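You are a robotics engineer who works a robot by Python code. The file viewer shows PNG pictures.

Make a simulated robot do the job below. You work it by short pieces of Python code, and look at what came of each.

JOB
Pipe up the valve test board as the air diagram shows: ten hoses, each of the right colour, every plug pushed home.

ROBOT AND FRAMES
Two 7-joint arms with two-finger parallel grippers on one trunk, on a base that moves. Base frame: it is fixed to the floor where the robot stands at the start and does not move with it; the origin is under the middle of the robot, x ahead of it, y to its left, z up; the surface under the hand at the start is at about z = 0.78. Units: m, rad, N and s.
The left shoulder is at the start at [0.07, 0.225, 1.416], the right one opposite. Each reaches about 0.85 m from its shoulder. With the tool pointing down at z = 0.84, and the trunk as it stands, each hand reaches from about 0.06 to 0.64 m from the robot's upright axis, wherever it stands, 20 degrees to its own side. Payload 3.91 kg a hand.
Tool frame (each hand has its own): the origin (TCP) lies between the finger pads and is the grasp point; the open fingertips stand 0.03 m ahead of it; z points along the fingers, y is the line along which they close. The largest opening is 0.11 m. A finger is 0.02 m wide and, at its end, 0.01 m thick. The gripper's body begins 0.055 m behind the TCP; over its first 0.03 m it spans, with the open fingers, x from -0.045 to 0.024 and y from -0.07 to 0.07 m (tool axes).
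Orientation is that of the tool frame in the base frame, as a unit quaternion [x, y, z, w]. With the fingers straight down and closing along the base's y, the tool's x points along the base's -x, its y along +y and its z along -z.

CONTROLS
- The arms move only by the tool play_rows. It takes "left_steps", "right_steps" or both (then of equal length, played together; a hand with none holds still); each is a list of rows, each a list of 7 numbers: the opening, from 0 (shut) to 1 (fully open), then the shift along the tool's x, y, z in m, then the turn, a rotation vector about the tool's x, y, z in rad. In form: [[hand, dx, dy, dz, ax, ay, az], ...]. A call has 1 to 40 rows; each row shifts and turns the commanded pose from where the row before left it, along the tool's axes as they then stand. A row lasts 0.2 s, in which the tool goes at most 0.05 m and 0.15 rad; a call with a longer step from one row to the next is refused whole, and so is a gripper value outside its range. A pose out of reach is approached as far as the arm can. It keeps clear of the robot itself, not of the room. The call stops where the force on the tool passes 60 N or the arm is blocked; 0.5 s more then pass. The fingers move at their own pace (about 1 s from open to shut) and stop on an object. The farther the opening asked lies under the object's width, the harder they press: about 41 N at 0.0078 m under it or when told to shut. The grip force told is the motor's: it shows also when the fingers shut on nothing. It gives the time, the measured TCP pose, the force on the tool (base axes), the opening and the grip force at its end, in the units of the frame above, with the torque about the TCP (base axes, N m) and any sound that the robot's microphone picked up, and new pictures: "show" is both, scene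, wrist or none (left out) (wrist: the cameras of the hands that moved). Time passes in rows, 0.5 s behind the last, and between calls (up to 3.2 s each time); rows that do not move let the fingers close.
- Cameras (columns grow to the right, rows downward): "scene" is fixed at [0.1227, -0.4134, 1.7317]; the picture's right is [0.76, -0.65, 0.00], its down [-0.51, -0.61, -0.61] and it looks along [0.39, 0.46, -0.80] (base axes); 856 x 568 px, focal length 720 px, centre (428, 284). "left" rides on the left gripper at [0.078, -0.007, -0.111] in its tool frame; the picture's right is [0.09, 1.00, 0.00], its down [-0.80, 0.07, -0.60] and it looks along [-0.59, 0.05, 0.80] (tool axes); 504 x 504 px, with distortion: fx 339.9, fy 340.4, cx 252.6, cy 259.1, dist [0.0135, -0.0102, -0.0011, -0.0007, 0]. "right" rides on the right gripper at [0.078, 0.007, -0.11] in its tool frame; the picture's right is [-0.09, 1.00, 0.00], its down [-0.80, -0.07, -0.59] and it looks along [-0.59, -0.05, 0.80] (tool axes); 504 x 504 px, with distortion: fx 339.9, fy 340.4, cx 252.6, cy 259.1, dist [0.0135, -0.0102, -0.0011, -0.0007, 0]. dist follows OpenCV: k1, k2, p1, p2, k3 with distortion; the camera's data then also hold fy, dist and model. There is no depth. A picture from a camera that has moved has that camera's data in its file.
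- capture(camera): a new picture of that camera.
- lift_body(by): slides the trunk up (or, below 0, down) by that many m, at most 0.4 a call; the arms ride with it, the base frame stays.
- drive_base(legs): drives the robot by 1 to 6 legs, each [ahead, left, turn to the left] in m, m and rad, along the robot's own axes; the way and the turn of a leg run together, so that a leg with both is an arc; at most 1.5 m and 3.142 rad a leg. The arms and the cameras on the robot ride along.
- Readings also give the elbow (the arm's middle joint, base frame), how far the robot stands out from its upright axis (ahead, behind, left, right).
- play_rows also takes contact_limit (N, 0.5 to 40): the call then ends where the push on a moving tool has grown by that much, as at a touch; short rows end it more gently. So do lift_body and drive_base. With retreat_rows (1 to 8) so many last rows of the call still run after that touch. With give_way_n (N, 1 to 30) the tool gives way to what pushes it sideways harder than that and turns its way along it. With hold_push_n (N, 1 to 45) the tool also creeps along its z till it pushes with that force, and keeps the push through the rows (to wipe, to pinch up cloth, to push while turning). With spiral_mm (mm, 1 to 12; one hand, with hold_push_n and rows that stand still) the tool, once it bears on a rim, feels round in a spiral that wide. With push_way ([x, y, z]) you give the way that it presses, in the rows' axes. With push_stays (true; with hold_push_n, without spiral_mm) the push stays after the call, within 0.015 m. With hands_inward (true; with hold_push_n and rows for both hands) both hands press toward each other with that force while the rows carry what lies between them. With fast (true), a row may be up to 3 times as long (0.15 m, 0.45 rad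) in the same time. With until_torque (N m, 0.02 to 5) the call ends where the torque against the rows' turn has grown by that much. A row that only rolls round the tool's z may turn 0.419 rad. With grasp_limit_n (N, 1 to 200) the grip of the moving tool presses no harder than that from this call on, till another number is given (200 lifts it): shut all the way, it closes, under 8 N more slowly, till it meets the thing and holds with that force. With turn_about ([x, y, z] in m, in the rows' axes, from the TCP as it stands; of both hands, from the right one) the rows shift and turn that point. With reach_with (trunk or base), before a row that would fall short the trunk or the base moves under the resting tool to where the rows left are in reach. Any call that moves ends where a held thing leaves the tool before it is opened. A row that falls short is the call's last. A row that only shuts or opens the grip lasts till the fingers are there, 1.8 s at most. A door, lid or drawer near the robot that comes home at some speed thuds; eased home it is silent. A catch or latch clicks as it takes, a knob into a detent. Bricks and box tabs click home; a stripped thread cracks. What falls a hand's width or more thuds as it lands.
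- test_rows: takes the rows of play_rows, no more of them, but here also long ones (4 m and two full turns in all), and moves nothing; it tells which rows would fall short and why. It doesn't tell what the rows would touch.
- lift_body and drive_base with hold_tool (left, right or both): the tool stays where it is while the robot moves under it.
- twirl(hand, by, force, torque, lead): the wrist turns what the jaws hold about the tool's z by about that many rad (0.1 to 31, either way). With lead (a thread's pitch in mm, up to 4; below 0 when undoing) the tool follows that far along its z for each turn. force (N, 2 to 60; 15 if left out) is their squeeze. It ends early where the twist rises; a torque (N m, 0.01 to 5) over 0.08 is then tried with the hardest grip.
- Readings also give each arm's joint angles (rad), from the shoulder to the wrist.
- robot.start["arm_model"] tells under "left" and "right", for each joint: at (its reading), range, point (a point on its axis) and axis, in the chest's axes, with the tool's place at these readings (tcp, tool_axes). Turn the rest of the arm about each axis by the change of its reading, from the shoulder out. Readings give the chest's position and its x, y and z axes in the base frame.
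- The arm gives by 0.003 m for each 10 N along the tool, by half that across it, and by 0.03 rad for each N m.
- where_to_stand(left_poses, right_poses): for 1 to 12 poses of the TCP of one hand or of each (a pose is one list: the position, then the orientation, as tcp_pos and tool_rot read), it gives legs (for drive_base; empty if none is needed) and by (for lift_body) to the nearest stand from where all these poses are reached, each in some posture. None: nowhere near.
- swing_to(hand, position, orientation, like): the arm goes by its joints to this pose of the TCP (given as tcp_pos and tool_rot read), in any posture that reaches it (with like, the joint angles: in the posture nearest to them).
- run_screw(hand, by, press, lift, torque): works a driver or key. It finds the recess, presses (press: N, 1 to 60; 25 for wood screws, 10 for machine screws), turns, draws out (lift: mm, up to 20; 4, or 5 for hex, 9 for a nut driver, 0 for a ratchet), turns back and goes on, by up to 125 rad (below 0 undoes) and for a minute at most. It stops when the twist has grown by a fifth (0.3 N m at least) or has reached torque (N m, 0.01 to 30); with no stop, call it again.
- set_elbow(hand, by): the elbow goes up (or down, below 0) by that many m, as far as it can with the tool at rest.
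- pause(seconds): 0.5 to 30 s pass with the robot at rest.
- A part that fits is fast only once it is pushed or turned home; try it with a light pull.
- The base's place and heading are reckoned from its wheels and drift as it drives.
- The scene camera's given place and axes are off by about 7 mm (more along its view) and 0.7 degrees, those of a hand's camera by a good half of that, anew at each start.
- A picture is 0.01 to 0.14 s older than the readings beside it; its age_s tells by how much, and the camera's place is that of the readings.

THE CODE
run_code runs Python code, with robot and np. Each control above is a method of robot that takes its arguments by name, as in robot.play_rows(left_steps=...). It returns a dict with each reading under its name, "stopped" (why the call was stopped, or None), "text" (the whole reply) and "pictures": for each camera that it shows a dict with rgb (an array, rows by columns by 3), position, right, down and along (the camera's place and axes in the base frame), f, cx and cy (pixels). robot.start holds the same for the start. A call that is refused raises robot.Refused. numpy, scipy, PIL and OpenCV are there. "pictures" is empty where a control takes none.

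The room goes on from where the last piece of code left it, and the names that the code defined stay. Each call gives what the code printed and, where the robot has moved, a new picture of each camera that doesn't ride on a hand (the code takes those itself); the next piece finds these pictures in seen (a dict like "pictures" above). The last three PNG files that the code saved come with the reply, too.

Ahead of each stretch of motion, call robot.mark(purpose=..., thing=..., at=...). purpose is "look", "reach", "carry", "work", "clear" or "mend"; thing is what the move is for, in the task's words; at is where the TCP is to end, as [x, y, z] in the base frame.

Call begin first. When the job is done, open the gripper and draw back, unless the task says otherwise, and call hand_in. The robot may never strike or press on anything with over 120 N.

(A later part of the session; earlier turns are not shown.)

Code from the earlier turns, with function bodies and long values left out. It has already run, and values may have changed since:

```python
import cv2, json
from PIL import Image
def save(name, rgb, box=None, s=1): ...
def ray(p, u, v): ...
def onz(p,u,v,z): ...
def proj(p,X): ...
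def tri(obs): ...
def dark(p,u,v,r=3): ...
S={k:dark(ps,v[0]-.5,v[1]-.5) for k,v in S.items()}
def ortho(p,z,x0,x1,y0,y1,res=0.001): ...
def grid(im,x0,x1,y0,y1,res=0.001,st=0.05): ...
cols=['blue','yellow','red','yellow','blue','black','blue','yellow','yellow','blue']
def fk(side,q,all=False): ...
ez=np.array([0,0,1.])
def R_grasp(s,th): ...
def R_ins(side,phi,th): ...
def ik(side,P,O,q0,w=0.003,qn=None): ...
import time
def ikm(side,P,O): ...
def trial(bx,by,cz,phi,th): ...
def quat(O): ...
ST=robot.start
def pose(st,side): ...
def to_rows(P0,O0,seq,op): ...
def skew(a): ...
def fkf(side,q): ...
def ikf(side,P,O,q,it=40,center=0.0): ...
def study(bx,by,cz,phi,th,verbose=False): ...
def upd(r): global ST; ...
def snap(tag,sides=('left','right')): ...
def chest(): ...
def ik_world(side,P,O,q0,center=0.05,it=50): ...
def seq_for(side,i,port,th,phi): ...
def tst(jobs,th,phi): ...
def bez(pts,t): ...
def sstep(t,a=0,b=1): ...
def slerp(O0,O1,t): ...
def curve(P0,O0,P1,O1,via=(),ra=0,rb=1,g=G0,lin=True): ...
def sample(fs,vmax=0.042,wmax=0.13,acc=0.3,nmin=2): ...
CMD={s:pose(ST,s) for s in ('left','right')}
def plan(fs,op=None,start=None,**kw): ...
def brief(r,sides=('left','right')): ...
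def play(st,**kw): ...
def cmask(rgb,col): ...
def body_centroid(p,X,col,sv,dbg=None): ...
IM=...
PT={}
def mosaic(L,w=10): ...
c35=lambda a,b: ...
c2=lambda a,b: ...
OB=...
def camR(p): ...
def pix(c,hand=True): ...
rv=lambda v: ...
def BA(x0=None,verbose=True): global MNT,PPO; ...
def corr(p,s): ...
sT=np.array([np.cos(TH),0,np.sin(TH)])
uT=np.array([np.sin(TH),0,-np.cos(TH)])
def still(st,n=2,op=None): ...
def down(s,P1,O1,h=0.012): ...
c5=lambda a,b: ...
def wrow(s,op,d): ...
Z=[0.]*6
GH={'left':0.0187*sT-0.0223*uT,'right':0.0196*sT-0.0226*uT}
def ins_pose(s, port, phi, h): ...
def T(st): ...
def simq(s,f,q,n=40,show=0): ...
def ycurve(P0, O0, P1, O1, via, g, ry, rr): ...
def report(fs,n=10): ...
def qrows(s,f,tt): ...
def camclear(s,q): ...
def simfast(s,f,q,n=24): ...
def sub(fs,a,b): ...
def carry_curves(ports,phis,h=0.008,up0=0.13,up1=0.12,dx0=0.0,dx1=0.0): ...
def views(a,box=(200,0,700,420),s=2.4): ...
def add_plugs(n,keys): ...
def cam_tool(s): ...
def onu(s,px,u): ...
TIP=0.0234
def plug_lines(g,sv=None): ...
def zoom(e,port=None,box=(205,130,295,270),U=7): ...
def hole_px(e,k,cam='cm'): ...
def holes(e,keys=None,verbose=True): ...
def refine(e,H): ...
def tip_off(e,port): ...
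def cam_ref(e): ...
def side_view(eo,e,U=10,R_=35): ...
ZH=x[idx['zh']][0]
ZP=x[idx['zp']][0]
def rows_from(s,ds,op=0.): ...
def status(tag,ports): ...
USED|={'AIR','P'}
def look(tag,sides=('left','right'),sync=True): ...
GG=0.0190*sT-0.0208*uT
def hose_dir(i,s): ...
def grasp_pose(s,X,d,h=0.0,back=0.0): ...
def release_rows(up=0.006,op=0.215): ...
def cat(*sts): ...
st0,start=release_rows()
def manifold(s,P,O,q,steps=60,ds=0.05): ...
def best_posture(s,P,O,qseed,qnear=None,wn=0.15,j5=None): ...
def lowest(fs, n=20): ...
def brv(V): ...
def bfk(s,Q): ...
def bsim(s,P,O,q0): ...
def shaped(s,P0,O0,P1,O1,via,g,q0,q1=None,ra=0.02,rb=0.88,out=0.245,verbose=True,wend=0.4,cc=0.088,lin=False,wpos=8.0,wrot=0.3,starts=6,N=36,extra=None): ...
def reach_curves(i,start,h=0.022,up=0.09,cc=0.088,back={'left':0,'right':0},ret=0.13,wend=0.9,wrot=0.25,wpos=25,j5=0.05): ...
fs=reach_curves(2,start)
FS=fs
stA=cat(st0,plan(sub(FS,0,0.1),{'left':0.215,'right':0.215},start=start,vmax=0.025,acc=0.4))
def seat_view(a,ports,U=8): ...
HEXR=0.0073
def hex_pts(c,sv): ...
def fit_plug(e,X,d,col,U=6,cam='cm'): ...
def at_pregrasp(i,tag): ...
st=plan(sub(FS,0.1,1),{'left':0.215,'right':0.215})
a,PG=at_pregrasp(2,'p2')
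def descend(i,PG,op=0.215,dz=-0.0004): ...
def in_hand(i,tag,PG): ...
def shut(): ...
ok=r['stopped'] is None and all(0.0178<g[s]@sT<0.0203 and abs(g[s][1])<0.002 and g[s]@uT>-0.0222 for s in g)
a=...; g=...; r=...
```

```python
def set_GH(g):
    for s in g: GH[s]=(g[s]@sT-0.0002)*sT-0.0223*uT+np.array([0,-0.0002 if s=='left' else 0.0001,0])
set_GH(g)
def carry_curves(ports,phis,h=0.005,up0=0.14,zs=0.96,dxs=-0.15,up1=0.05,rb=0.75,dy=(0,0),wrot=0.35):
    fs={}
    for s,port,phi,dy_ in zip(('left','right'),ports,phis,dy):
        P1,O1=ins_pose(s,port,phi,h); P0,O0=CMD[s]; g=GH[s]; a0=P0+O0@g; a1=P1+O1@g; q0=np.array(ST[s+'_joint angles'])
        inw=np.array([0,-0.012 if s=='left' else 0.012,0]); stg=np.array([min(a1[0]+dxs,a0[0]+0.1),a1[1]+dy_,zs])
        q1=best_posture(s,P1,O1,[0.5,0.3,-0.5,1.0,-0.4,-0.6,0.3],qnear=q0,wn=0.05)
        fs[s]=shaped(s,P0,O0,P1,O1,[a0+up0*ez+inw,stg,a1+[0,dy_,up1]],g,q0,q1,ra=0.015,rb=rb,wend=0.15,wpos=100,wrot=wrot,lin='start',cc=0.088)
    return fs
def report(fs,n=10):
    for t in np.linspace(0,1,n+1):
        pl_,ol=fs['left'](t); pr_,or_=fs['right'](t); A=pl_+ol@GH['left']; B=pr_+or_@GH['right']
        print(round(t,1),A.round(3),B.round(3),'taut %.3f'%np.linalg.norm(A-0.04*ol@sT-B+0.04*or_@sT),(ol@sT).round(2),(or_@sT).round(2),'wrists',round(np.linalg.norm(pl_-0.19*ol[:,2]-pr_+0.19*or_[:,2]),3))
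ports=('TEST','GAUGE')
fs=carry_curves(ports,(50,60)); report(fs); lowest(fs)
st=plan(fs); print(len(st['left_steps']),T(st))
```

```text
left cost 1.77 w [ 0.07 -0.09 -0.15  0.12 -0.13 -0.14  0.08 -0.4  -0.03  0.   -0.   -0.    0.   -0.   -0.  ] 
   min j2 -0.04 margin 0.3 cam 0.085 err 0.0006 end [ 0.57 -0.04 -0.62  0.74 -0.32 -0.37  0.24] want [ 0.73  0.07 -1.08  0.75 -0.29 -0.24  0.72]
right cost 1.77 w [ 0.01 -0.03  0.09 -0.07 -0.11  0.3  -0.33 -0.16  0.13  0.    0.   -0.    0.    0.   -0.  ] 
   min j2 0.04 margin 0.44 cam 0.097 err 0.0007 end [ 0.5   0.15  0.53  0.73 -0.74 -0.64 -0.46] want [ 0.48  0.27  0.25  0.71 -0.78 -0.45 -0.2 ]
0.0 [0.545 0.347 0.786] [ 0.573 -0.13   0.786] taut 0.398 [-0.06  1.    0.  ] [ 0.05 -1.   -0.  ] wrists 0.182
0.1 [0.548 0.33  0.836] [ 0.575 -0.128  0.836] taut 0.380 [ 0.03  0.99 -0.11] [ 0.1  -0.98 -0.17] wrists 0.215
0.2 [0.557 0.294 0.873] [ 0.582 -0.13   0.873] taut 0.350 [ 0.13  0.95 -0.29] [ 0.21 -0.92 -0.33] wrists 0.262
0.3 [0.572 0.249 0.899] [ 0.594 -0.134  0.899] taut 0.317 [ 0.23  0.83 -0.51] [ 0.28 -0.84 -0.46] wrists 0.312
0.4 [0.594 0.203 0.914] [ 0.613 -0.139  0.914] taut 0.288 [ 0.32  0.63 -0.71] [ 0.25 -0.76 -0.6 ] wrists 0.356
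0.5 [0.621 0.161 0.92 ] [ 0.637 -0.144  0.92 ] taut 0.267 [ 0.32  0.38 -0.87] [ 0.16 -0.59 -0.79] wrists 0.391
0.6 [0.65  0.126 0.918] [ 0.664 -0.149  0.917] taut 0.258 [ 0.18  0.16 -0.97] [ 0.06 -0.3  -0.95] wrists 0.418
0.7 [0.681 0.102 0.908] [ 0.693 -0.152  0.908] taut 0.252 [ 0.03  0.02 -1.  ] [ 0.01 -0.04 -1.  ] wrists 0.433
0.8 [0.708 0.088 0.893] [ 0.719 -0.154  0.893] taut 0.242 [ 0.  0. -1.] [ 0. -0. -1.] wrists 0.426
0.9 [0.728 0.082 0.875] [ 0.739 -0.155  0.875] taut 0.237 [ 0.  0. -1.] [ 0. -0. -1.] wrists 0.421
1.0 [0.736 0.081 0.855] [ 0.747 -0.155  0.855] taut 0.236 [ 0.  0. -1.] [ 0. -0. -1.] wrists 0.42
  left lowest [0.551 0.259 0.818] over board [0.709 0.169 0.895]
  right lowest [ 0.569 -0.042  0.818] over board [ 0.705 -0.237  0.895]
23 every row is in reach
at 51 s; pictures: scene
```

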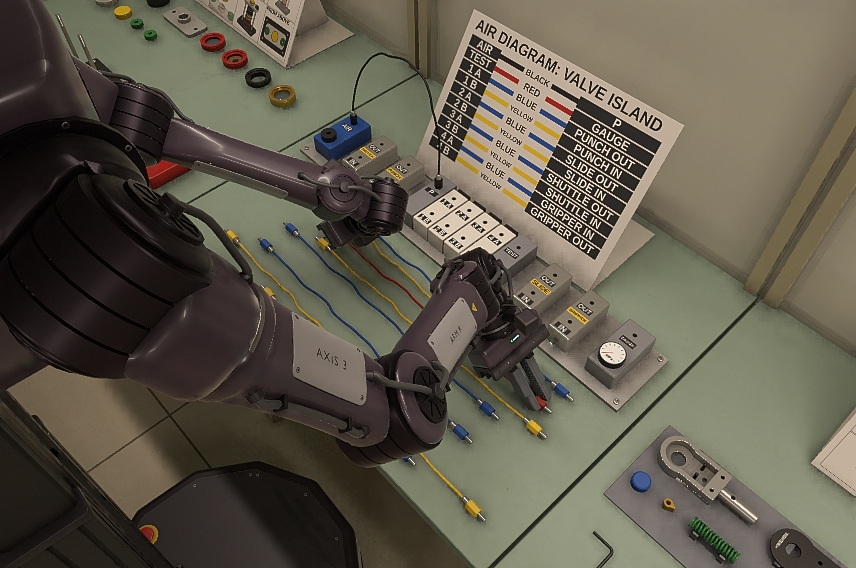

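```python
def at_hover(tag,ports,box=(250,0,750,420)):
    a=look(tag); D={}
    for s,port in zip(('left','right'),ports):
        H,_=holes(a[s],None,False); a[s]['H']=H; refine(a[s],H); D[s]=tip_off(a[s],port)
    views(a,box); save('z.png',np.hstack([zoom(a['left'],ports[0]),zoom(a['right'],ports[1])]))
    return a,D
def zoom(e,port=None,box=(205,130,295,270),U=6):
    s=e['side']; im=Image.fromarray(e['p']['rgb']).crop(box).resize(((box[2]-box[0])*U,(box[3]-box[1])*U),Image.BICUBIC)
    im=(255*(np.array(im)/255.)**0.7).astype(np.uint8); tp=lambda uv: np.round(((uv+.5-box[:2])*U-.5)*16).astype(np.int32)
    for Lq in plug_lines(GH[s]): cv2.polylines(im,[tp(proj(cam_tool(s),Lq))],True,(0,255,0),1,cv2.LINE_AA,4)
    if port:
        an=np.linspace(0,2*np.pi,30); ring=PT[port]+0.0033*np.stack([np.cos(an),np.sin(an),0*an],1)
        cv2.polylines(im,[tp(proj(cam_ref(e),ring))],True,(255,0,255),1,cv2.LINE_AA,4)
    return im[::-1,::-1]
def views(a,box=(200,0,700,420),s=2.4):
    save('h.png',np.hstack([a['left']['p']['rgb'][:330][::-1,::-1],a['right']['p']['rgb'][:330][::-1,::-1]]),None,1.6)
    save('s.png',robot.capture(camera='scene')['pictures']['scene']['rgb'],box,s)
robot.mark(purpose='carry',thing='red hose to TEST and GAUGE',at=[float(x) for x in fs['left'](1)[0]])
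r=play(still(st,1))
a,D=at_hover('h2',ports)
```

```text
t 57.1 stopped None
  left [0.7195 0.0936 0.8748] err mm [-0.  -1.5  0.8] mrad [-1. -0.  3.] F [0.8, -0.2, -0.2] open 0.0136 grip 41.2 q [ 0.53 -0.04 -0.57  0.8  -0.31 -0.41  0.2 ]
  right [ 0.728  -0.1687  0.8732] err mm [ 0.6 -2.3 -0.4] mrad [ 4.  2. -6.] F [0.1, 0.4, 0.4] open 0.0134 grip 41.2 q [ 0.48  0.14  0.53  0.77 -0.76 -0.64 -0.43]
  >> left joints allow a turn about the tool's z of: [5.061, -0.698]
  >> right joints allow a turn about the tool's z of: [6.283, -4.887]
  >> stops so far: 1
  left refine [-0.4  1.9  0.4 -0.7 -1.3 -1.2] rms px 0.45 ['3A', '4A', '4B', 'TEST', 'SLOUT', 'SLIN', 'GROUT', 'GRIN']
  left TEST port-tip mm [ 0.6  -0.39 -5.73] lat 0.09 depth -0.71 axis [-0.    -0.001 -1.   ]
  right refine [-2.   0.4  1.2 -1.  -0.5 -0.5] rms px 0.34 ['SLOUT', 'GROUT', 'GRIN', 'GAUGE']
  right GAUGE port-tip mm [ 0.89  1.83 -5.37] lat 1.14 depth -1.68 axis [-0.001  0.002 -1.   ]
at 58 s; pictures: scene, h.png, s.png, z.png
```

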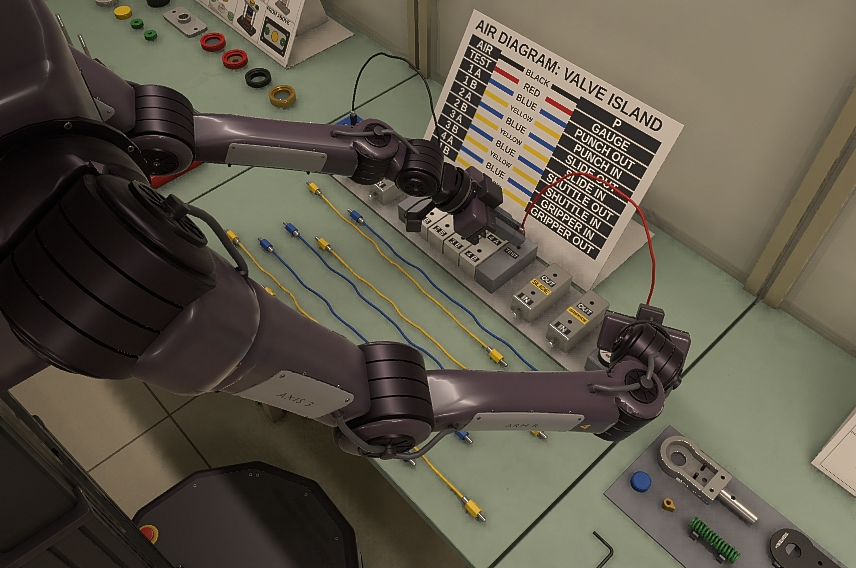

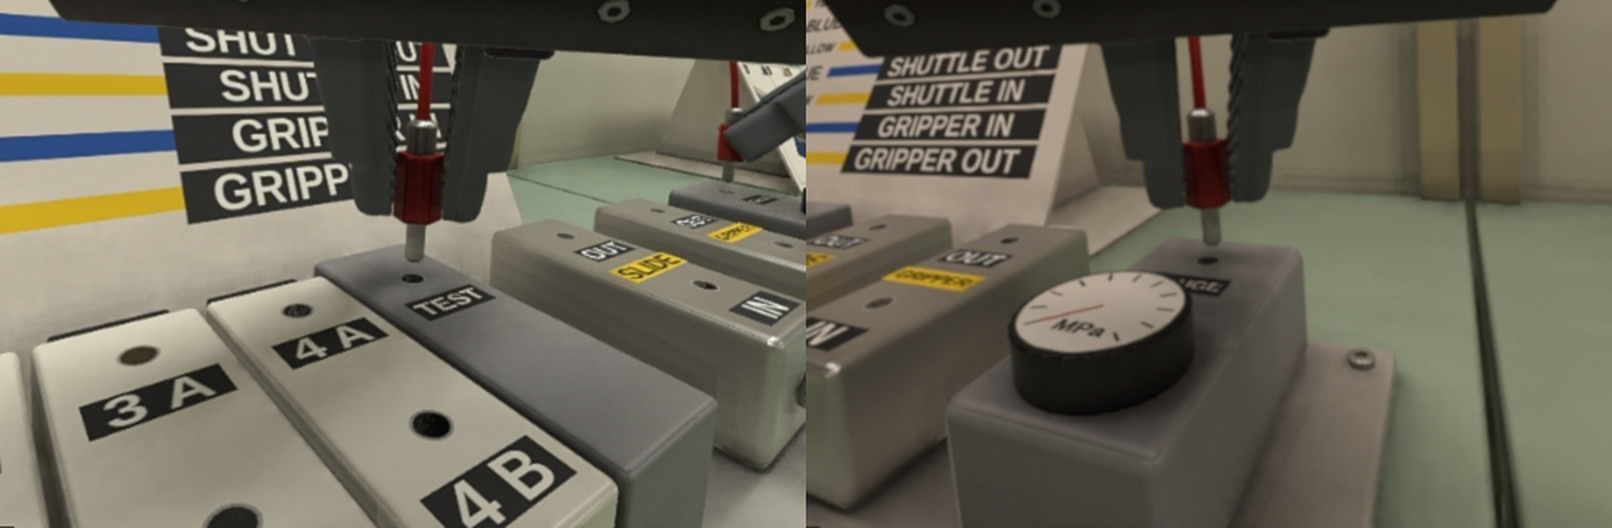

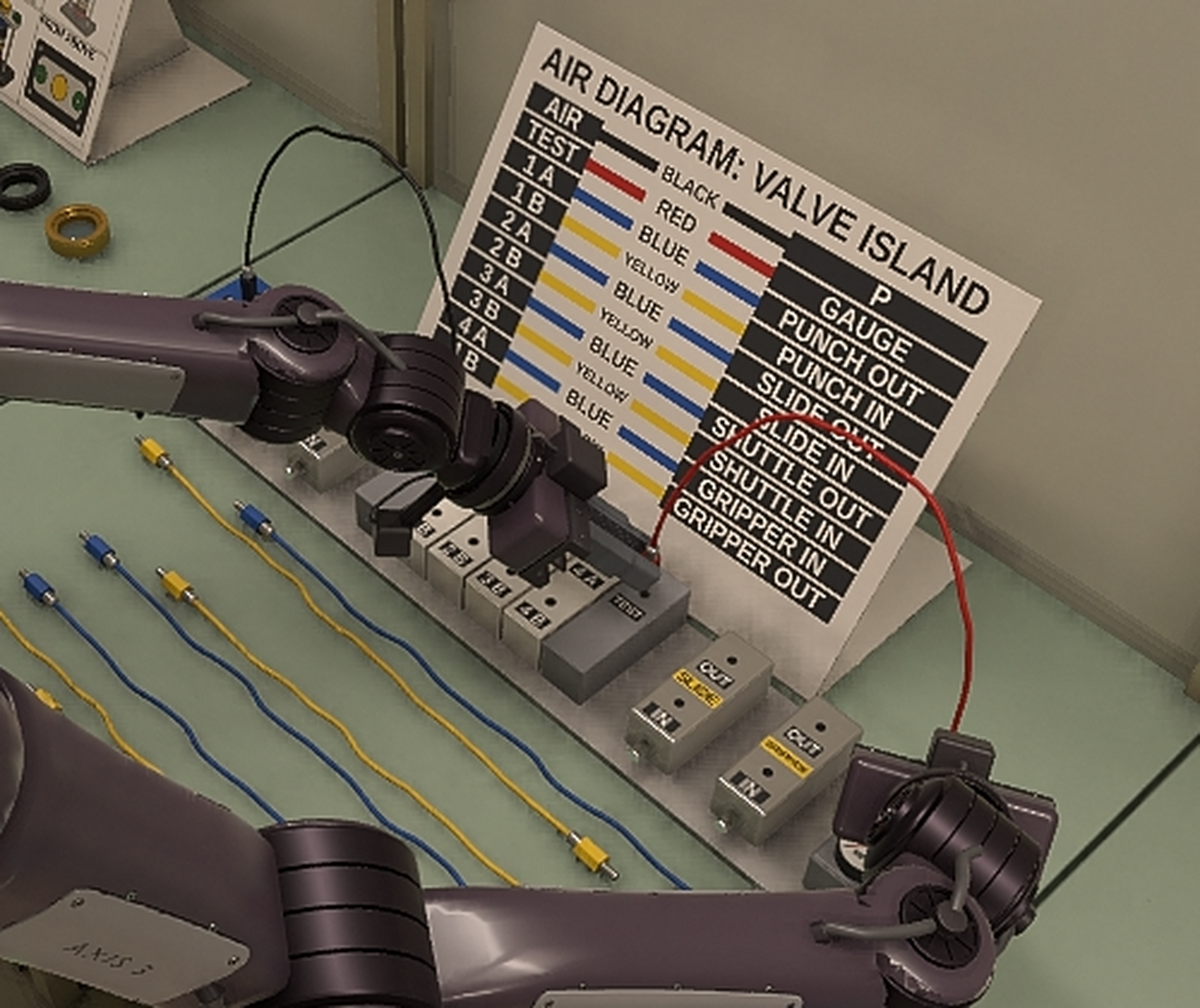

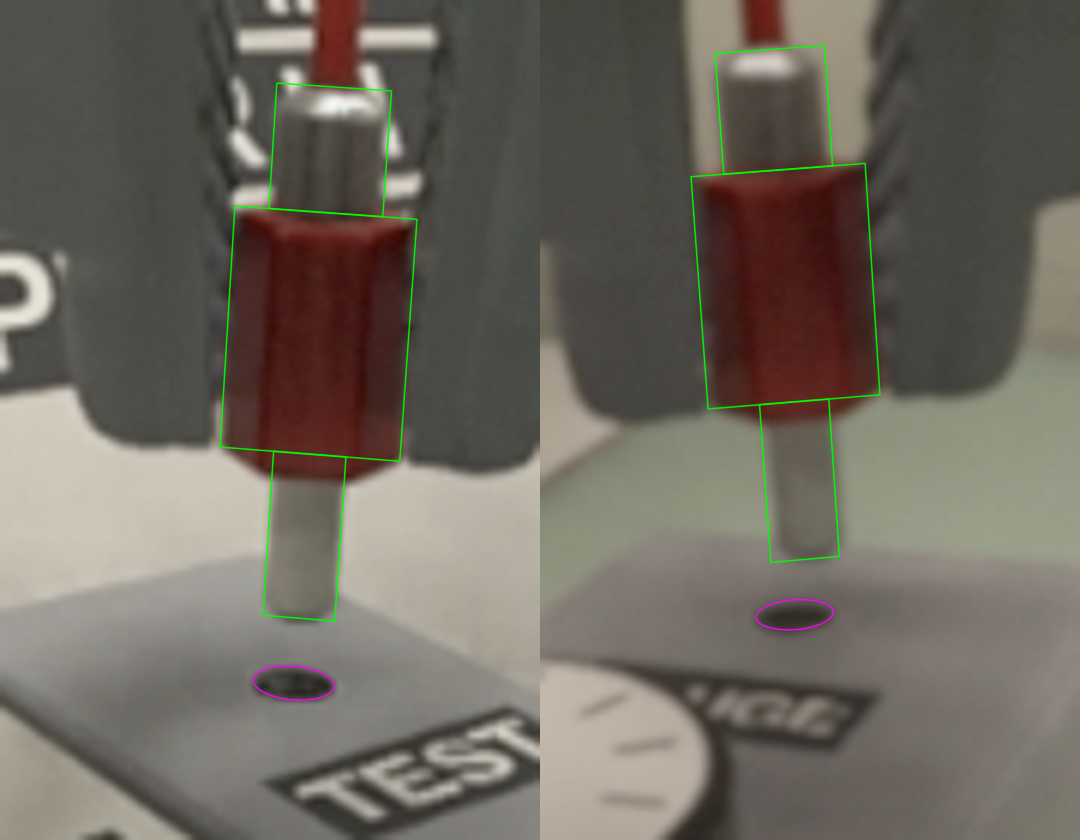

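```python
for s in('left','right'):
    for k,c in a[s]['H'].items(): OB.append(['h2'+s[0],k,c,0.2])
    e=IM['r5'+s[0]]; H,_=holes(e,None,False)
    for k,c in H.items(): OB.append(['r5'+s[0],k,c,0.25])
INHOLE=[]
for tag in('i5b','i5d'):
    for s,port in(('left','AIR'),('right','P')):
        H,_=holes(IM[tag+s[0]],None,False); INHOLE.append((tag+s[0],port,H,0.0182 if s=='left' else 0.0185))
        for k,c in H.items(): OB.append([tag+s[0],k,c,0.25])
def recal(verbose=True):
    global ZH,ZP
    x,idx,sd=BA(verbose=False); ZH=x[idx['zh']][0]; ZP=x[idx['zp']][0]
    if verbose:
        for k in('left','right','fing','zp','zh','pp'): print(k,x[idx[k]])
    return x,idx
def calib_u():
    out={'left':[],'right':[]}
    for n,port,H,sg_ in INHOLE:
        e=IM[n]; refine(e,H); g=e['Or'].T@(PT[port]-e['Pr']); out[e['side']].append([g@uT,g[1]])
    print({s:(np.array(v)*1e3).round(2).tolist() for s,v in out.items()}); return {s:np.mean(v,0) for s,v in out.items()}
t0=time.time(); x,idx=recal(); print(time.time()-t0)
UY=calib_u()
def set_GH(g):
    for s in g: GH[s]=(g[s]@sT-0.0002)*sT+UY[s][0]*uT+np.array([0,UY[s][1],0])
set_GH(g)
for s,port in zip(('left','right'),ports): refine(a[s],a[s]['H']); D[s]=tip_off(a[s],port)
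for k in S: print(k,PT[k])
save('z.png',np.hstack([side_view(a['left'],a['right'])]))
```

```text
left [ 0.0052  0.0009 -0.0022 -0.006   0.0006  0.0041]
right [-0.0013 -0.0011 -0.0107 -0.0013 -0.0016  0.0026]
fing [0.0092 0.001  0.0293]
zp [0.7885]
zh [0.8267]
pp [-0.0032 -0.0096]
11.444950103759766
  left refine [ 0.2  0.5  0.2  0.1 -0.1  1.2] rms px 0.11 ['SHOUT', 'SHIN', 'PUOUT']
  right refine [ 0.3 -0.3  0.1 -0.5 -0.4 -0.3] rms px 0.02 ['SHOUT', 'PUOUT', 'PUIN', '1A', '1B', '2A', '2B']
  left refine [ 0.4 -0.7  0.3 -0.3  0.6 -0.2] rms px 0.24 ['SHOUT', 'SHIN', 'PUOUT']
  right refine [ 1.1 -0.1  0.1 -0.8 -0.5 -1.3] rms px 0.06 ['SHOUT', 'PUOUT', 'PUIN', '1A', '1B', '2A', '2B']
{'left': [[-23.4, -0.24], [-23.09, -0.1]], 'right': [[-20.91, 0.05], [-20.93, 0.03]]}
  left refine [ 0.1  0.9 -0.   0.3  0.3  1.2] rms px 0.04 ['3A', '4A', '4B', 'TEST', 'SLOUT', 'SLIN', 'GROUT', 'GRIN']
  left TEST port-tip mm [-1.05  1.22 -5.64] lat 0.28 depth 1.59 axis [-0.002  0.    -1.   ]
  right refine [-0.3  1.4  0.3 -0.6  0.2  1.1] rms px 0.1 ['SLOUT', 'GROUT', 'GRIN', 'GAUGE']
  right GAUGE port-tip mm [-0.04  1.7  -5.02] lat 1.48 depth -0.81 axis [-0.002  0.002 -1.   ]
AIR [0.7184 0.5074 0.8267]
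SHOUT [0.7216 0.4256 0.8268]
SHIN [0.6697 0.4233 0.8268]
PUOUT [0.7246 0.3507 0.8268]
PUIN [0.6727 0.3485 0.8268]
P [0.7279 0.2719 0.8267]
1A [0.7294 0.2332 0.8267]
1B [0.6776 0.2309 0.8267]
2A [0.7311 0.1953 0.8267]
2B [0.6793 0.1932 0.8266]
3B [0.6808 0.1553 0.8267]
3A [0.7327 0.1574 0.8267]
4A [0.7343 0.1195 0.8268]
4B [0.6825 0.1173 0.8268]
TEST [0.736  0.0807 0.8267]
SLOUT [0.7395 0.002  0.8266]
SLIN [ 0.6873 -0.0002  0.8266]
GROUT [ 0.7425 -0.0725  0.8266]
GRIN [ 0.6907 -0.0748  0.8265]
GAUGE [ 0.7462 -0.155   0.8266]
at 58 s; pictures: z.png
```

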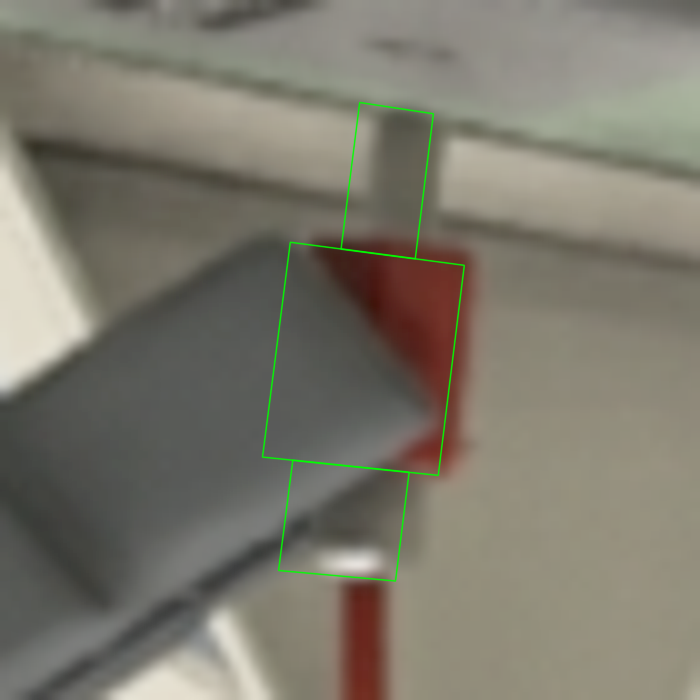

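```python
def push_home(D,over=0.0065,limit=14,back=0.0008):
    st={}
    for s in D:
        d=D[s]; lat=np.r_[d[:2],0]; O=CMD[s][1]; l=O@uT; l=np.r_[l[:2],0]; dn=d[2]+0.002
        ds=[lat*0.7+[0,0,dn*0.3],lat*0.3+[0,0,dn*0.7]]+[np.array([0,0,-0.002])]*3+[np.array([0,0,-0.003])]*3
        rest=0.0135+over-0.013
        ds+=[np.array([0,0,-rest*f_])+back*f_*l for f_ in(0.4,0.35,0.25)]
        st[s+'_steps']=rows_from(s,ds)
    return play(still(st,2),contact_limit=limit)
def status(tag,ports):
    a=look(tag,sync=False); out={}
    for s,port in zip(('left','right'),ports):
        H,i=holes(a[s],[k for k in S if k not in ports],False); a[s]['H']=H; refine(a[s],H); out[s]=tip_off(a[s],port)
    save('z.png',np.hstack([zoom(a['left'],ports[0]),zoom(a['right'],ports[1])])); return a,out
D={'left':np.array([-0.0002,0.0005,-0.0056]),'right':np.array([-0.0006,0.00135,-0.005])}
robot.mark(purpose='work',thing='red hose plugs into TEST and GAUGE',at=[float(x) for x in ins_pose('left','TEST',50,-0.0135)[0]])
r=push_home(D)
a,D2=status('i2',ports)
```

```text
t 60.2 stopped None
  left [0.7176 0.0958 0.8554] err mm [-0.9  1.3  6.6] mrad [-12. -10.  -7.] F [-2.5, 0.4, 9.6] open 0.0136 grip 41.4 q [ 0.57 -0.08 -0.57  0.65 -0.3  -0.3   0.16]
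  right [ 0.7262 -0.167   0.8542] err mm [-1.   0.7  6.2] mrad [  5. -11.   3.] F [-1.9, 1.2, 10.3] open 0.0134 grip 40.7 q [ 0.52  0.17  0.52  0.63 -0.72 -0.56 -0.5 ]
  >> left_mean force: [-3.59, 0.4, 9.74]
  >> right_mean force: [-2.26, 0.02, 9.74]
  >> left joints allow a turn about the tool's z of: [5.061, -0.698]
  >> right joints allow a turn about the tool's z of: [6.109, -4.887]
  >> heard: snap, snap
  >> stops so far: 1
  left refine [ 0.7  0.7 -0.5  0.3 -0.8  1.8] rms px 0.34 ['3B', '3A', '4A', '4B', 'SLOUT', 'SLIN', 'GRIN']
  left TEST port-tip mm [-0.84  0.88 13.21] lat 0.08 depth 1.21 axis [ 0.008 -0.012 -1.   ]
  right refine [ 0.1  0.8  0.1  0.2 -0.1 -3.3] rms px 0.47 ['SLOUT', 'GROUT', 'GRIN']
  right GAUGE port-tip mm [ 0.57 -0.16 13.77] lat -0.40 depth -0.41 axis [ 0.011  0.007 -1.   ]
at 60 s; pictures: scene, z.png
```

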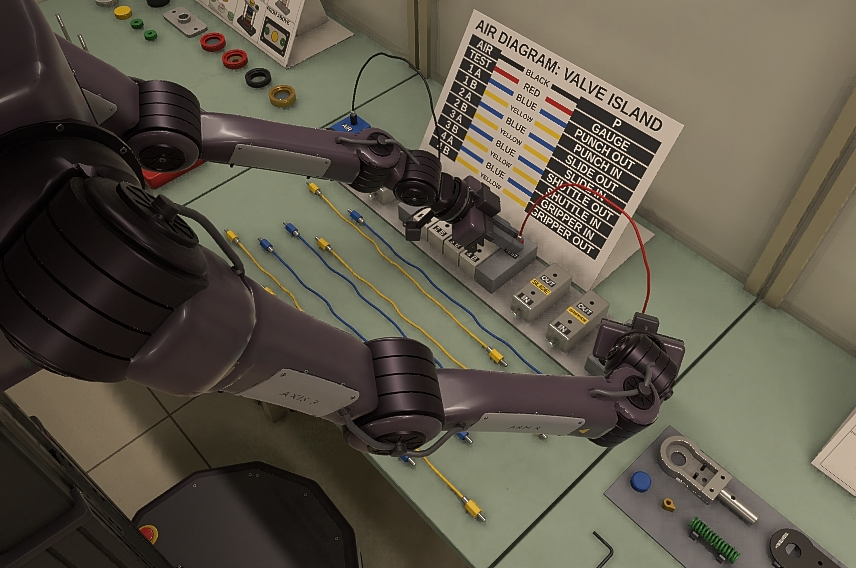

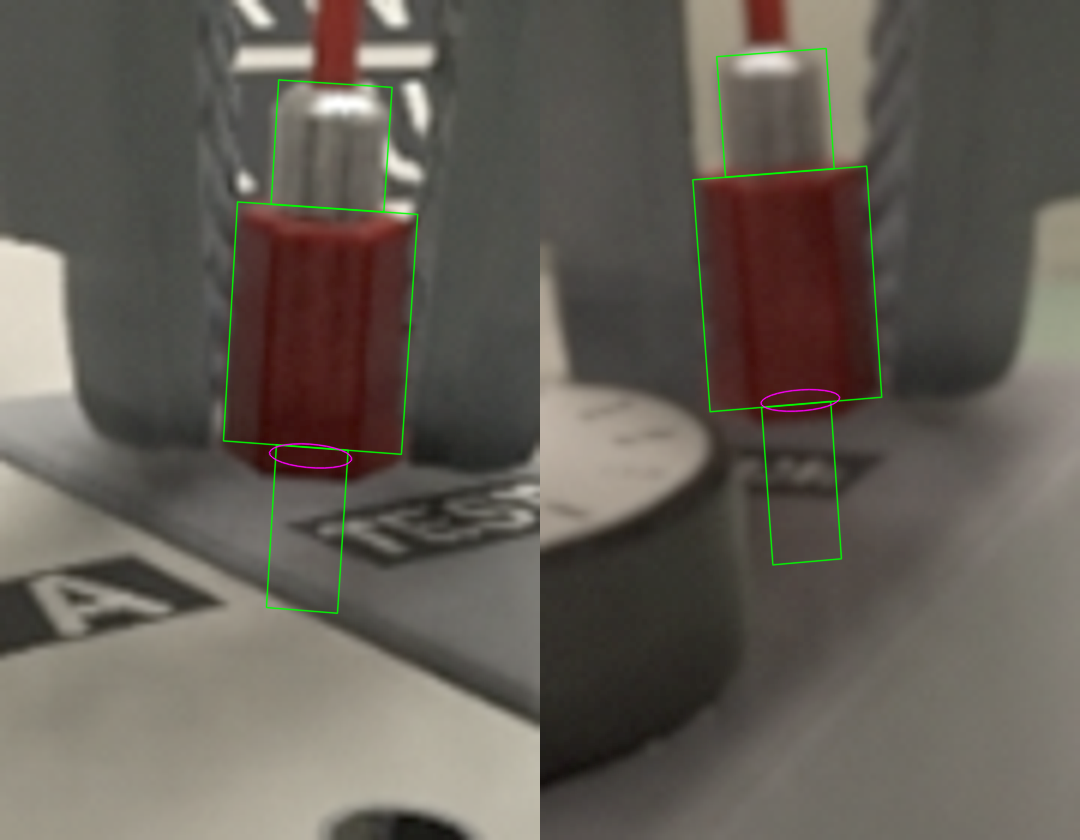

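```python
USED|={'TEST','GAUGE'}
UY={'left':np.array([-0.0220,-0.0002]),'right':np.array([-0.0212,0.0001])}
def plan_leave(i,**kw):
    global st0,start,FS
    st0,start=release_rows(); FS=reach_curves(i,start,**kw); report(FS,10); lowest(FS)
    st=cat(st0,plan(FS,{'left':0.215,'right':0.215},start=start)); t=T(st); print(len(st['left_steps']),t); return t=='every row is in reach'
ok=plan_leave(4)
```

```text
left cost 1.45 w [ 0.09 -0.38 -0.04  0.06 -0.13 -0.05 -0.02 -0.27 -0.16  0.02 -0.01 -0.02  0.03 -0.01 -0.02] 
   min j2 -0.08 margin 0.2 cam 0.086 err 0.0004 end [ 0.34  0.37 -1.01  1.27  0.11 -1.77 -0.82] want [ 0.34  0.37 -1.05  1.26  0.23 -1.77 -0.91]
right cost 1.56 w [-0.35 -0.12  0.19 -0.1  -0.1   0.24  0.05 -0.11  0.17  0.04  0.   -0.02  0.04 -0.   -0.02] 
   min j2 0.13 margin 0.24 cam 0.084 err 0.0005 end [ 0.38  0.33 -1.02  1.22 -0.06 -1.73 -0.73] want [ 0.39  0.33 -1.08  1.22  0.16 -1.73 -0.9 ]
0.0 [0.736 0.08  0.836] [ 0.745 -0.157  0.836] taut 0.237 [-0. -0. -1.] [-0.  0. -1.] wrists 0.42
0.1 [0.712 0.103 0.864] [ 0.72  -0.167  0.863] taut 0.269 [ 0.  0. -1.] [-0. -0. -1.] wrists 0.452
0.2 [0.685 0.134 0.883] [ 0.692 -0.168  0.882] taut 0.290 [ 0.12  0.11 -0.99] [ 0.02 -0.21 -0.98] wrists 0.459
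0.3 [0.654 0.172 0.893] [ 0.664 -0.163  0.892] taut 0.301 [ 0.28  0.31 -0.91] [ 0.11 -0.53 -0.84] wrists 0.436
0.4 [0.623 0.213 0.897] [ 0.634 -0.152  0.896] taut 0.316 [ 0.32  0.53 -0.79] [ 0.22 -0.73 -0.64] wrists 0.401
0.5 [0.591 0.256 0.894] [ 0.605 -0.139  0.893] taut 0.334 [ 0.28  0.71 -0.64] [ 0.29 -0.82 -0.49] wrists 0.366
0.6 [0.561 0.297 0.885] [ 0.576 -0.125  0.885] taut 0.353 [ 0.21  0.85 -0.49] [ 0.29 -0.88 -0.39] wrists 0.328
0.7 [0.533 0.333 0.872] [ 0.551 -0.111  0.873] taut 0.370 [ 0.14  0.94 -0.32] [ 0.22 -0.93 -0.29] wrists 0.279
0.8 [0.511 0.363 0.855] [ 0.53  -0.099  0.856] taut 0.384 [ 0.04  0.99 -0.15] [ 0.12 -0.98 -0.15] wrists 0.225
0.9 [0.496 0.383 0.833] [ 0.516 -0.09   0.835] taut 0.394 [-0.03  1.   -0.03] [ 0.06 -1.   -0.03] wrists 0.188
1.0 [0.49  0.391 0.808] [ 0.51  -0.087  0.81 ] taut 0.398 [-0.04  1.   -0.  ] [ 0.04 -1.   -0.  ] wrists 0.182
  left lowest [0.494 0.302 0.841] over board [0.708 0.168 0.876]
  right lowest [0.507 0.002 0.841] over board [ 0.704 -0.238  0.875]
25 every row is in reach
at 60 s; pictures: scene
```

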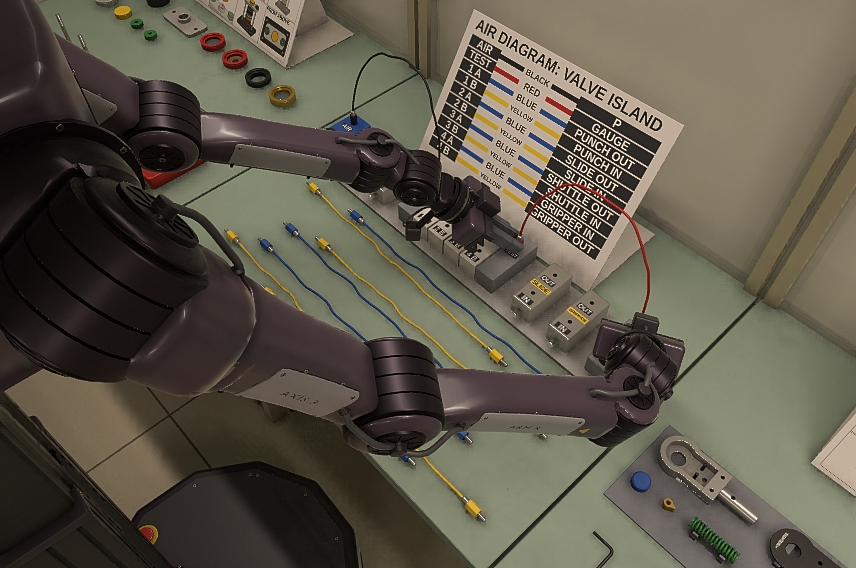

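```python
import shutil
def leave(thing,ports,tag):
    stA=cat(st0,plan(sub(FS,0,0.1),{'left':0.215,'right':0.215},start=start,vmax=0.025,acc=0.4))
    robot.mark(purpose='clear',thing=thing,at=[float(x) for x in FS['left'](0.1)[0]])
    r=play(stA); a=look(tag,sync=False); seat_view(a,ports,6); shutil.move('z.png','seat.png'); Image.open('seat.png').save('seat.png')
    return r['stopped'] is None
def fetch(i,thing,op=0.215):
    global PG,g,a
    st=plan(sub(FS,0.1,1),{'left':op,'right':op})
    robot.mark(purpose='reach',thing=thing,at=[float(x) for x in FS['left'](1)[0]-0.022*ez])
    r=play(still(st,1))
    if r['stopped']: return False
    a,PG=at_pregrasp(i,'p%d'%i)
    return all(np.linalg.norm(PG[s][0]-PT[s[0].upper()+str(i)])<0.004 for s in PG)
def grip(i,op=0.215):
    global g,a
    r=descend(i,PG,op); a,g=in_hand(i,'g%d'%i,PG)
    ok=r['stopped'] is None and all(0.0175<g[s]@sT<0.0205 and abs(g[s][1])<0.002 and g[s]@uT>-0.0224 for s in g)
    if not ok: print('NOT OK'); return False
    r=shut(); a,g=in_hand(i,'g%dc'%i,PG); set_GH(g); return True
if leave('red hose',ports,'r2') and fetch(4,'blue hose for 1A and PUNCH OUT, both plugs'): print(grip(4))
```

```text
t 63.0 stopped None
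  left [0.693  0.1193 0.8829] err mm [-1.4  1.6  0.3] mrad [ 1. -2. -3.] F [0.8, 0.4, 0.6] open 0.0234 grip 0.1 q [ 0.41  0.05 -0.56  1.03 -0.35 -0.48  0.22]
  right [ 0.6999 -0.1751  0.8837] err mm [-1.7  2.   2. ] mrad [ 5. -1. -3.] F [0.7, 0.4, 0.2] open 0.0231 grip 0.0 q [ 0.38  0.11  0.59  0.94 -0.84 -0.7  -0.37]
  >> left joints allow a turn about the tool's z of: [5.061, -0.873]
  >> right joints allow a turn about the tool's z of: [2.269, -4.712]
  >> stops so far: 1
  left refine [ 0.7  0.4  0.3  0.2 -0.   0.5] rms px 0.13 ['2A', '3B', '3A', '4A', '4B', 'SLOUT', 'SLIN']
  right refine [ 0.2 -0.1 -0.6 -0.6  0.   0.2] rms px 0.14 ['GROUT', 'GRIN']
t 68.7 stopped None
  left [0.4915 0.3744 0.8296] err mm [ 0.2  2.3 -1.7] mrad [-5. -0. -7.] F [0.6, -0.7, 0.1] open 0.0234 grip 0.0 q [ 0.32  0.38 -1.01  1.3   0.1  -1.77 -0.8 ]
  right [ 0.5095 -0.0682  0.8313] err mm [-0.2  0.3 -0. ] mrad [2. 1. 3.] F [-0.2, 0.0, -0.1] open 0.0231 grip 0.0 q [ 0.37  0.35 -1.03  1.26 -0.04 -1.74 -0.74]
  >> left joints allow a turn about the tool's z of: [3.316, -0.175]
  >> right joints allow a turn about the tool's z of: [0.175, -3.491]
  >> stops so far: 1
  L4 [0.4909 0.3905 0.7885] vs map mm [ 0.4 -0.6 -0.1] yaw diff deg -0.1
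  R4 [ 0.5107 -0.0878  0.7885] vs map mm [ 0.2 -0.3  0. ] yaw diff deg 0.5
t 70.5 stopped None
  left [0.4904 0.3709 0.8094] err mm [-1.2 -0.6  0.5] mrad [ 0. -2.  3.] F [-0.2, 0.0, -0.5] open 0.0234 grip 0.0 q [ 0.33  0.34 -1.03  1.21  0.1  -1.72 -0.78]
  right [ 0.5099 -0.0688  0.8098] err mm [0.1 0.  0.9] mrad [ 2.  1. -6.] F [-0.1, -0.6, 0.0] open 0.0231 grip 0.0 q [ 0.38  0.32 -1.05  1.16 -0.04 -1.68 -0.72]
  >> left_mean force: [-0.26, -0.31, 0.03]
  >> right_mean force: [-0.31, 0.05, -0.19]
  >> left joints allow a turn about the tool's z of: [3.491, -0.349]
  >> right joints allow a turn about the tool's z of: [0.349, -3.665]
  >> stops so far: 1
  left s 0.0196 y -0.0006 u -0.0214 axis y 0.005 z 0.8099
  right s 0.0191 y 0.0005 u -0.0210 axis y 0.012 z 0.8096
t 71.4 stopped None
  left [0.4897 0.3717 0.8088] err mm [-1.9  0.2 -0.1] mrad [-1.  1.  3.] F [-0.5, 0.0, 0.7] open 0.0135 grip 41.0 q [ 0.33  0.34 -1.03  1.21  0.1  -1.72 -0.78]
  right [ 0.5094 -0.0687  0.8099] err mm [-0.4  0.1  1. ] mrad [-2. -6. -5.] F [0.0, 0.0, 1.3] open 0.0134 grip 40.9 q [ 0.38  0.32 -1.06  1.17 -0.04 -1.68 -0.71]
  >> left_mean force: [-0.06, 0.18, 0.17]
  >> right_mean force: [-0.09, 0.16, -0.06]
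  >> left joints allow a turn about the tool's z of: [3.491, -0.349]
  >> right joints allow a turn about the tool's z of: [0.349, -3.665]
  >> stops so far: 1
  left s 0.0195 y 0.0001 u -0.0208 axis y -0.02 z 0.8093
  right s 0.0190 y -0.0001 u -0.0208 axis y 0.044 z 0.8093
True
at 71 s; pictures: scene, seat.png, h.png, z.png
```

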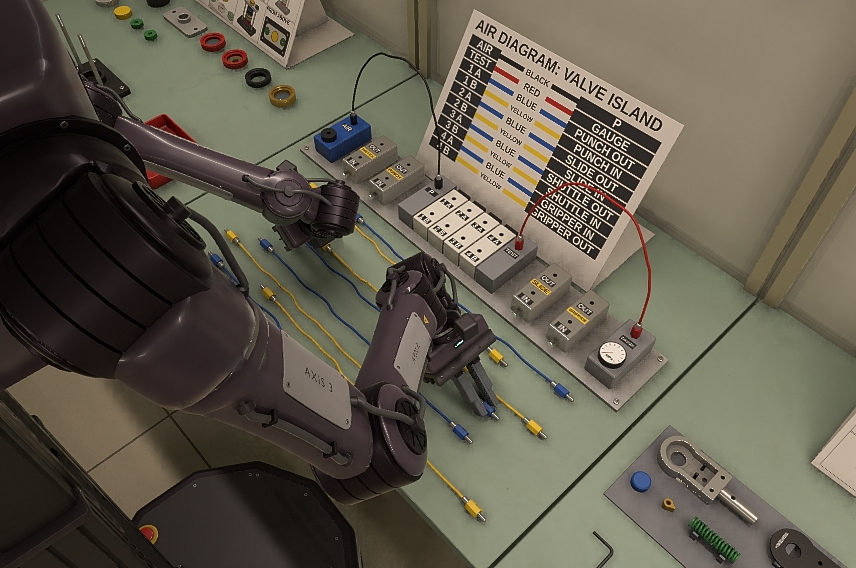

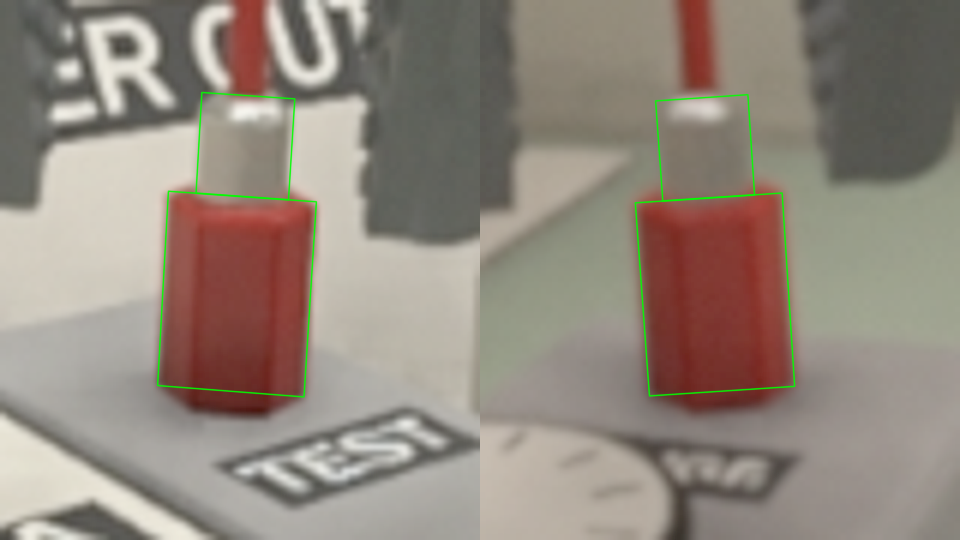

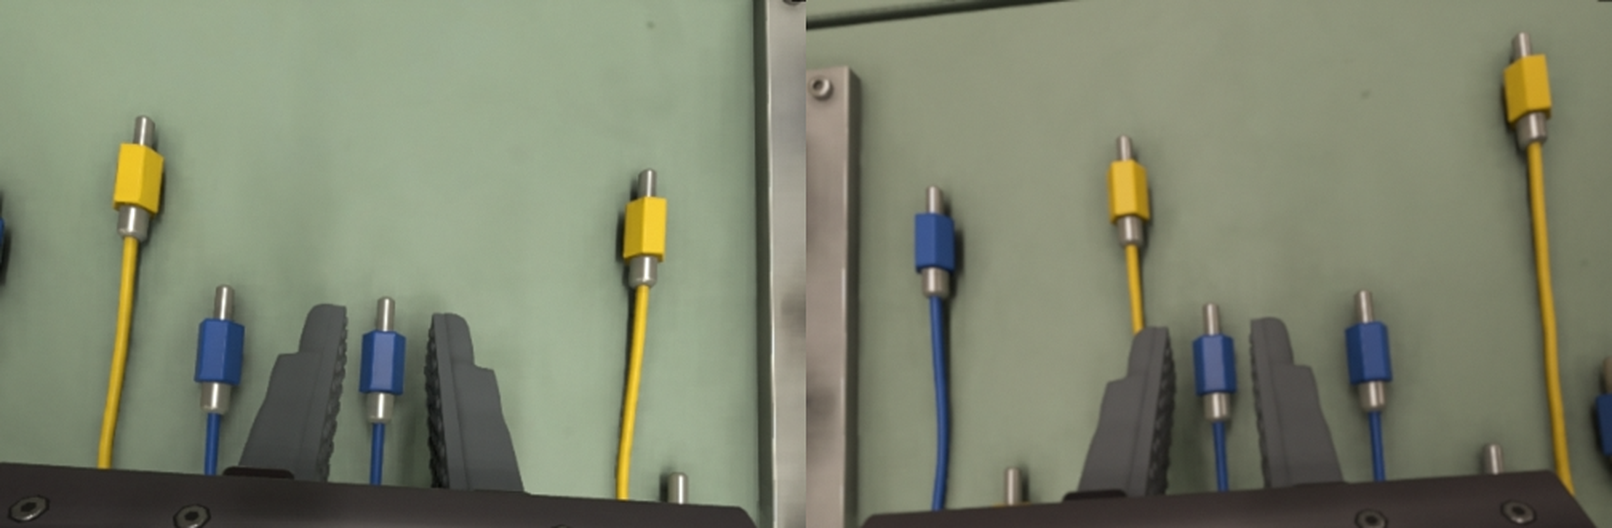

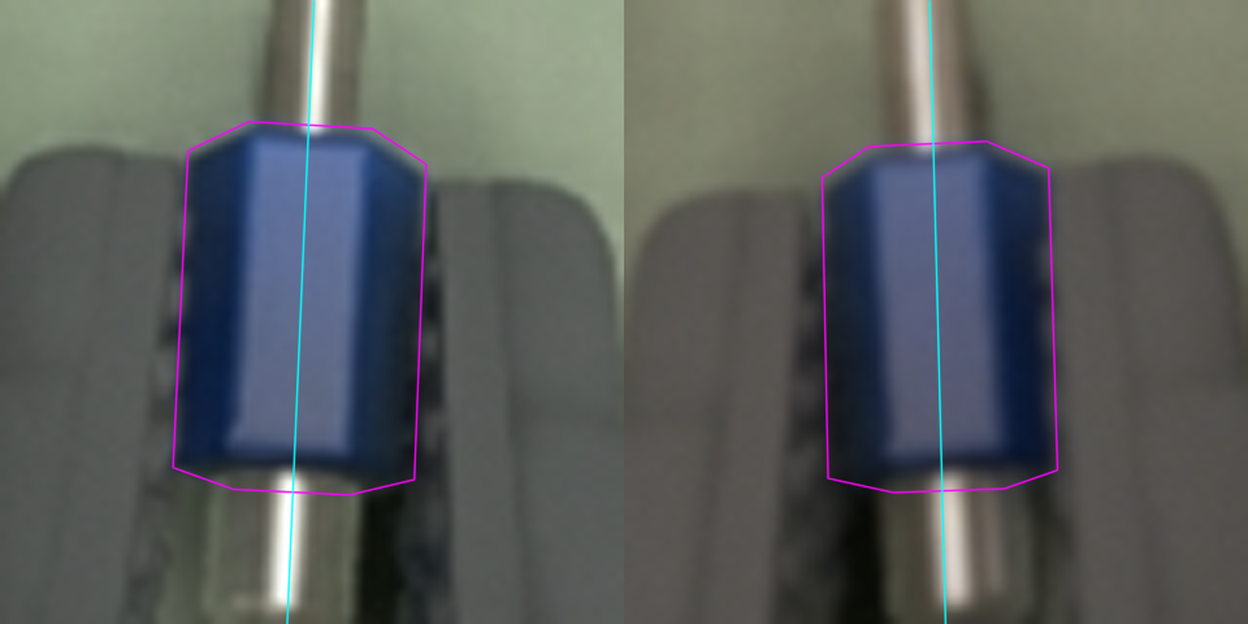

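```python
for s in GH: GH[s]=GH[s]-0.0004*uT
def carry_curves(ports,phis,h=0.005,up0=0.14,zs=0.96,dxs=-0.17,up1=0.05,rb=0.68,dy2=(0,0),dy3=(0,0),wrot=0.35,dx3=0.0):
    fs={}
    for s,port,phi,d2,d3 in zip(('left','right'),ports,phis,dy2,dy3):
        P1,O1=ins_pose(s,port,phi,h); P0,O0=CMD[s]; g=GH[s]; a0=P0+O0@g; a1=P1+O1@g; q0=np.array(ST[s+'_joint angles'])
        inw=np.array([0,-0.012 if s=='left' else 0.012,0]); stg=np.array([min(a1[0]+dxs,a0[0]+0.12),a1[1]+d2,zs])
        q1=best_posture(s,P1,O1,[0.5,0.3,-0.5,1.0,-0.4,-0.6,0.3],qnear=q0,wn=0.05)
        fs[s]=shaped(s,P0,O0,P1,O1,[a0+up0*ez+inw,stg,a1+[dx3,d3,up1]],g,q0,q1,ra=0.015,rb=rb,wend=0.15,wpos=100,wrot=wrot,lin='start',cc=0.088)
    return fs
ports=('PUOUT','1A')
fs=carry_curves(ports,(58,52),dy2=(0.07,-0.11),dy3=(0.02,-0.025)); report(fs); lowest(fs)
st=plan(fs); print(len(st['left_steps']),T(st))
```

```text
left cost 2.14 w [-0.02 -0.17 -0.09  0.06 -0.13 -0.26  0.33 -0.25 -0.11  0.   -0.   -0.    0.   -0.   -0.  ] 
   min j2 0.34 margin 0.28 cam 0.088 err 0.0006 end [ 0.35  0.39 -0.3   1.04 -0.61 -0.29  0.31] want [ 0.31  0.13  0.16  1.02 -0.69 -0.53 -0.12]
right cost 1.82 w [-0.05 -0.15  0.11 -0.07 -0.11  0.14 -0.13 -0.33  0.05  0.    0.   -0.    0.    0.   -0.  ] 
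   min j2 -0.07 margin 0.32 cam 0.085 err 0.0006 end [ 0.58 -0.07 -0.71  0.73 -0.24 -0.37  0.32] want [ 0.75  0.03 -1.19  0.73 -0.23 -0.27  0.82]
0.0 [0.491 0.391 0.787] [ 0.511 -0.088  0.787] taut 0.399 [-0.04  1.   -0.  ] [ 0.05 -1.    0.  ] wrists 0.182
0.1 [0.495 0.389 0.836] [ 0.514 -0.073  0.837] taut 0.383 [ 0.04  0.98 -0.21] [ 0.11 -0.98 -0.14] wrists 0.231
0.2 [0.507 0.39  0.873] [ 0.524 -0.042  0.874] taut 0.360 [ 0.21  0.9  -0.38] [ 0.2  -0.92 -0.35] wrists 0.298
0.3 [0.527 0.392 0.899] [ 0.542 -0.002  0.9  ] taut 0.331 [ 0.3   0.81 -0.51] [ 0.27 -0.77 -0.57] wrists 0.351
0.4 [0.555 0.393 0.914] [0.567 0.043 0.915] taut 0.300 [ 0.27  0.68 -0.67] [ 0.3  -0.56 -0.77] wrists 0.386
0.5 [0.588 0.391 0.92 ] [0.597 0.089 0.92 ] taut 0.273 [ 0.16  0.44 -0.88] [ 0.22 -0.3  -0.93] wrists 0.411
0.6 [0.624 0.387 0.917] [0.632 0.131 0.918] taut 0.248 [ 0.04  0.12 -0.99] [ 0.06 -0.07 -1.  ] wrists 0.423
0.7 [0.66  0.38  0.908] [0.666 0.168 0.908] taut 0.212 [ 0.  0. -1.] [ 0. -0. -1.] wrists 0.397
0.8 [0.692 0.37  0.893] [0.697 0.198 0.893] taut 0.173 [ 0.  0. -1.] [ 0. -0. -1.] wrists 0.358
0.9 [0.716 0.36  0.875] [0.72  0.219 0.875] taut 0.141 [ 0.  0. -1.] [ 0. -0. -1.] wrists 0.326
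1.0 [0.725 0.351 0.855] [0.729 0.233 0.855] taut 0.118 [ 0.  0. -1.] [ 0. -0. -1.] wrists 0.302
  left lowest [0.494 0.301 0.818] over board [0.685 0.434 0.896]
  right lowest [0.506 0.002 0.818] over board [0.7   0.146 0.895]
24 every row is in reach
at 71 s; pictures: scene
```

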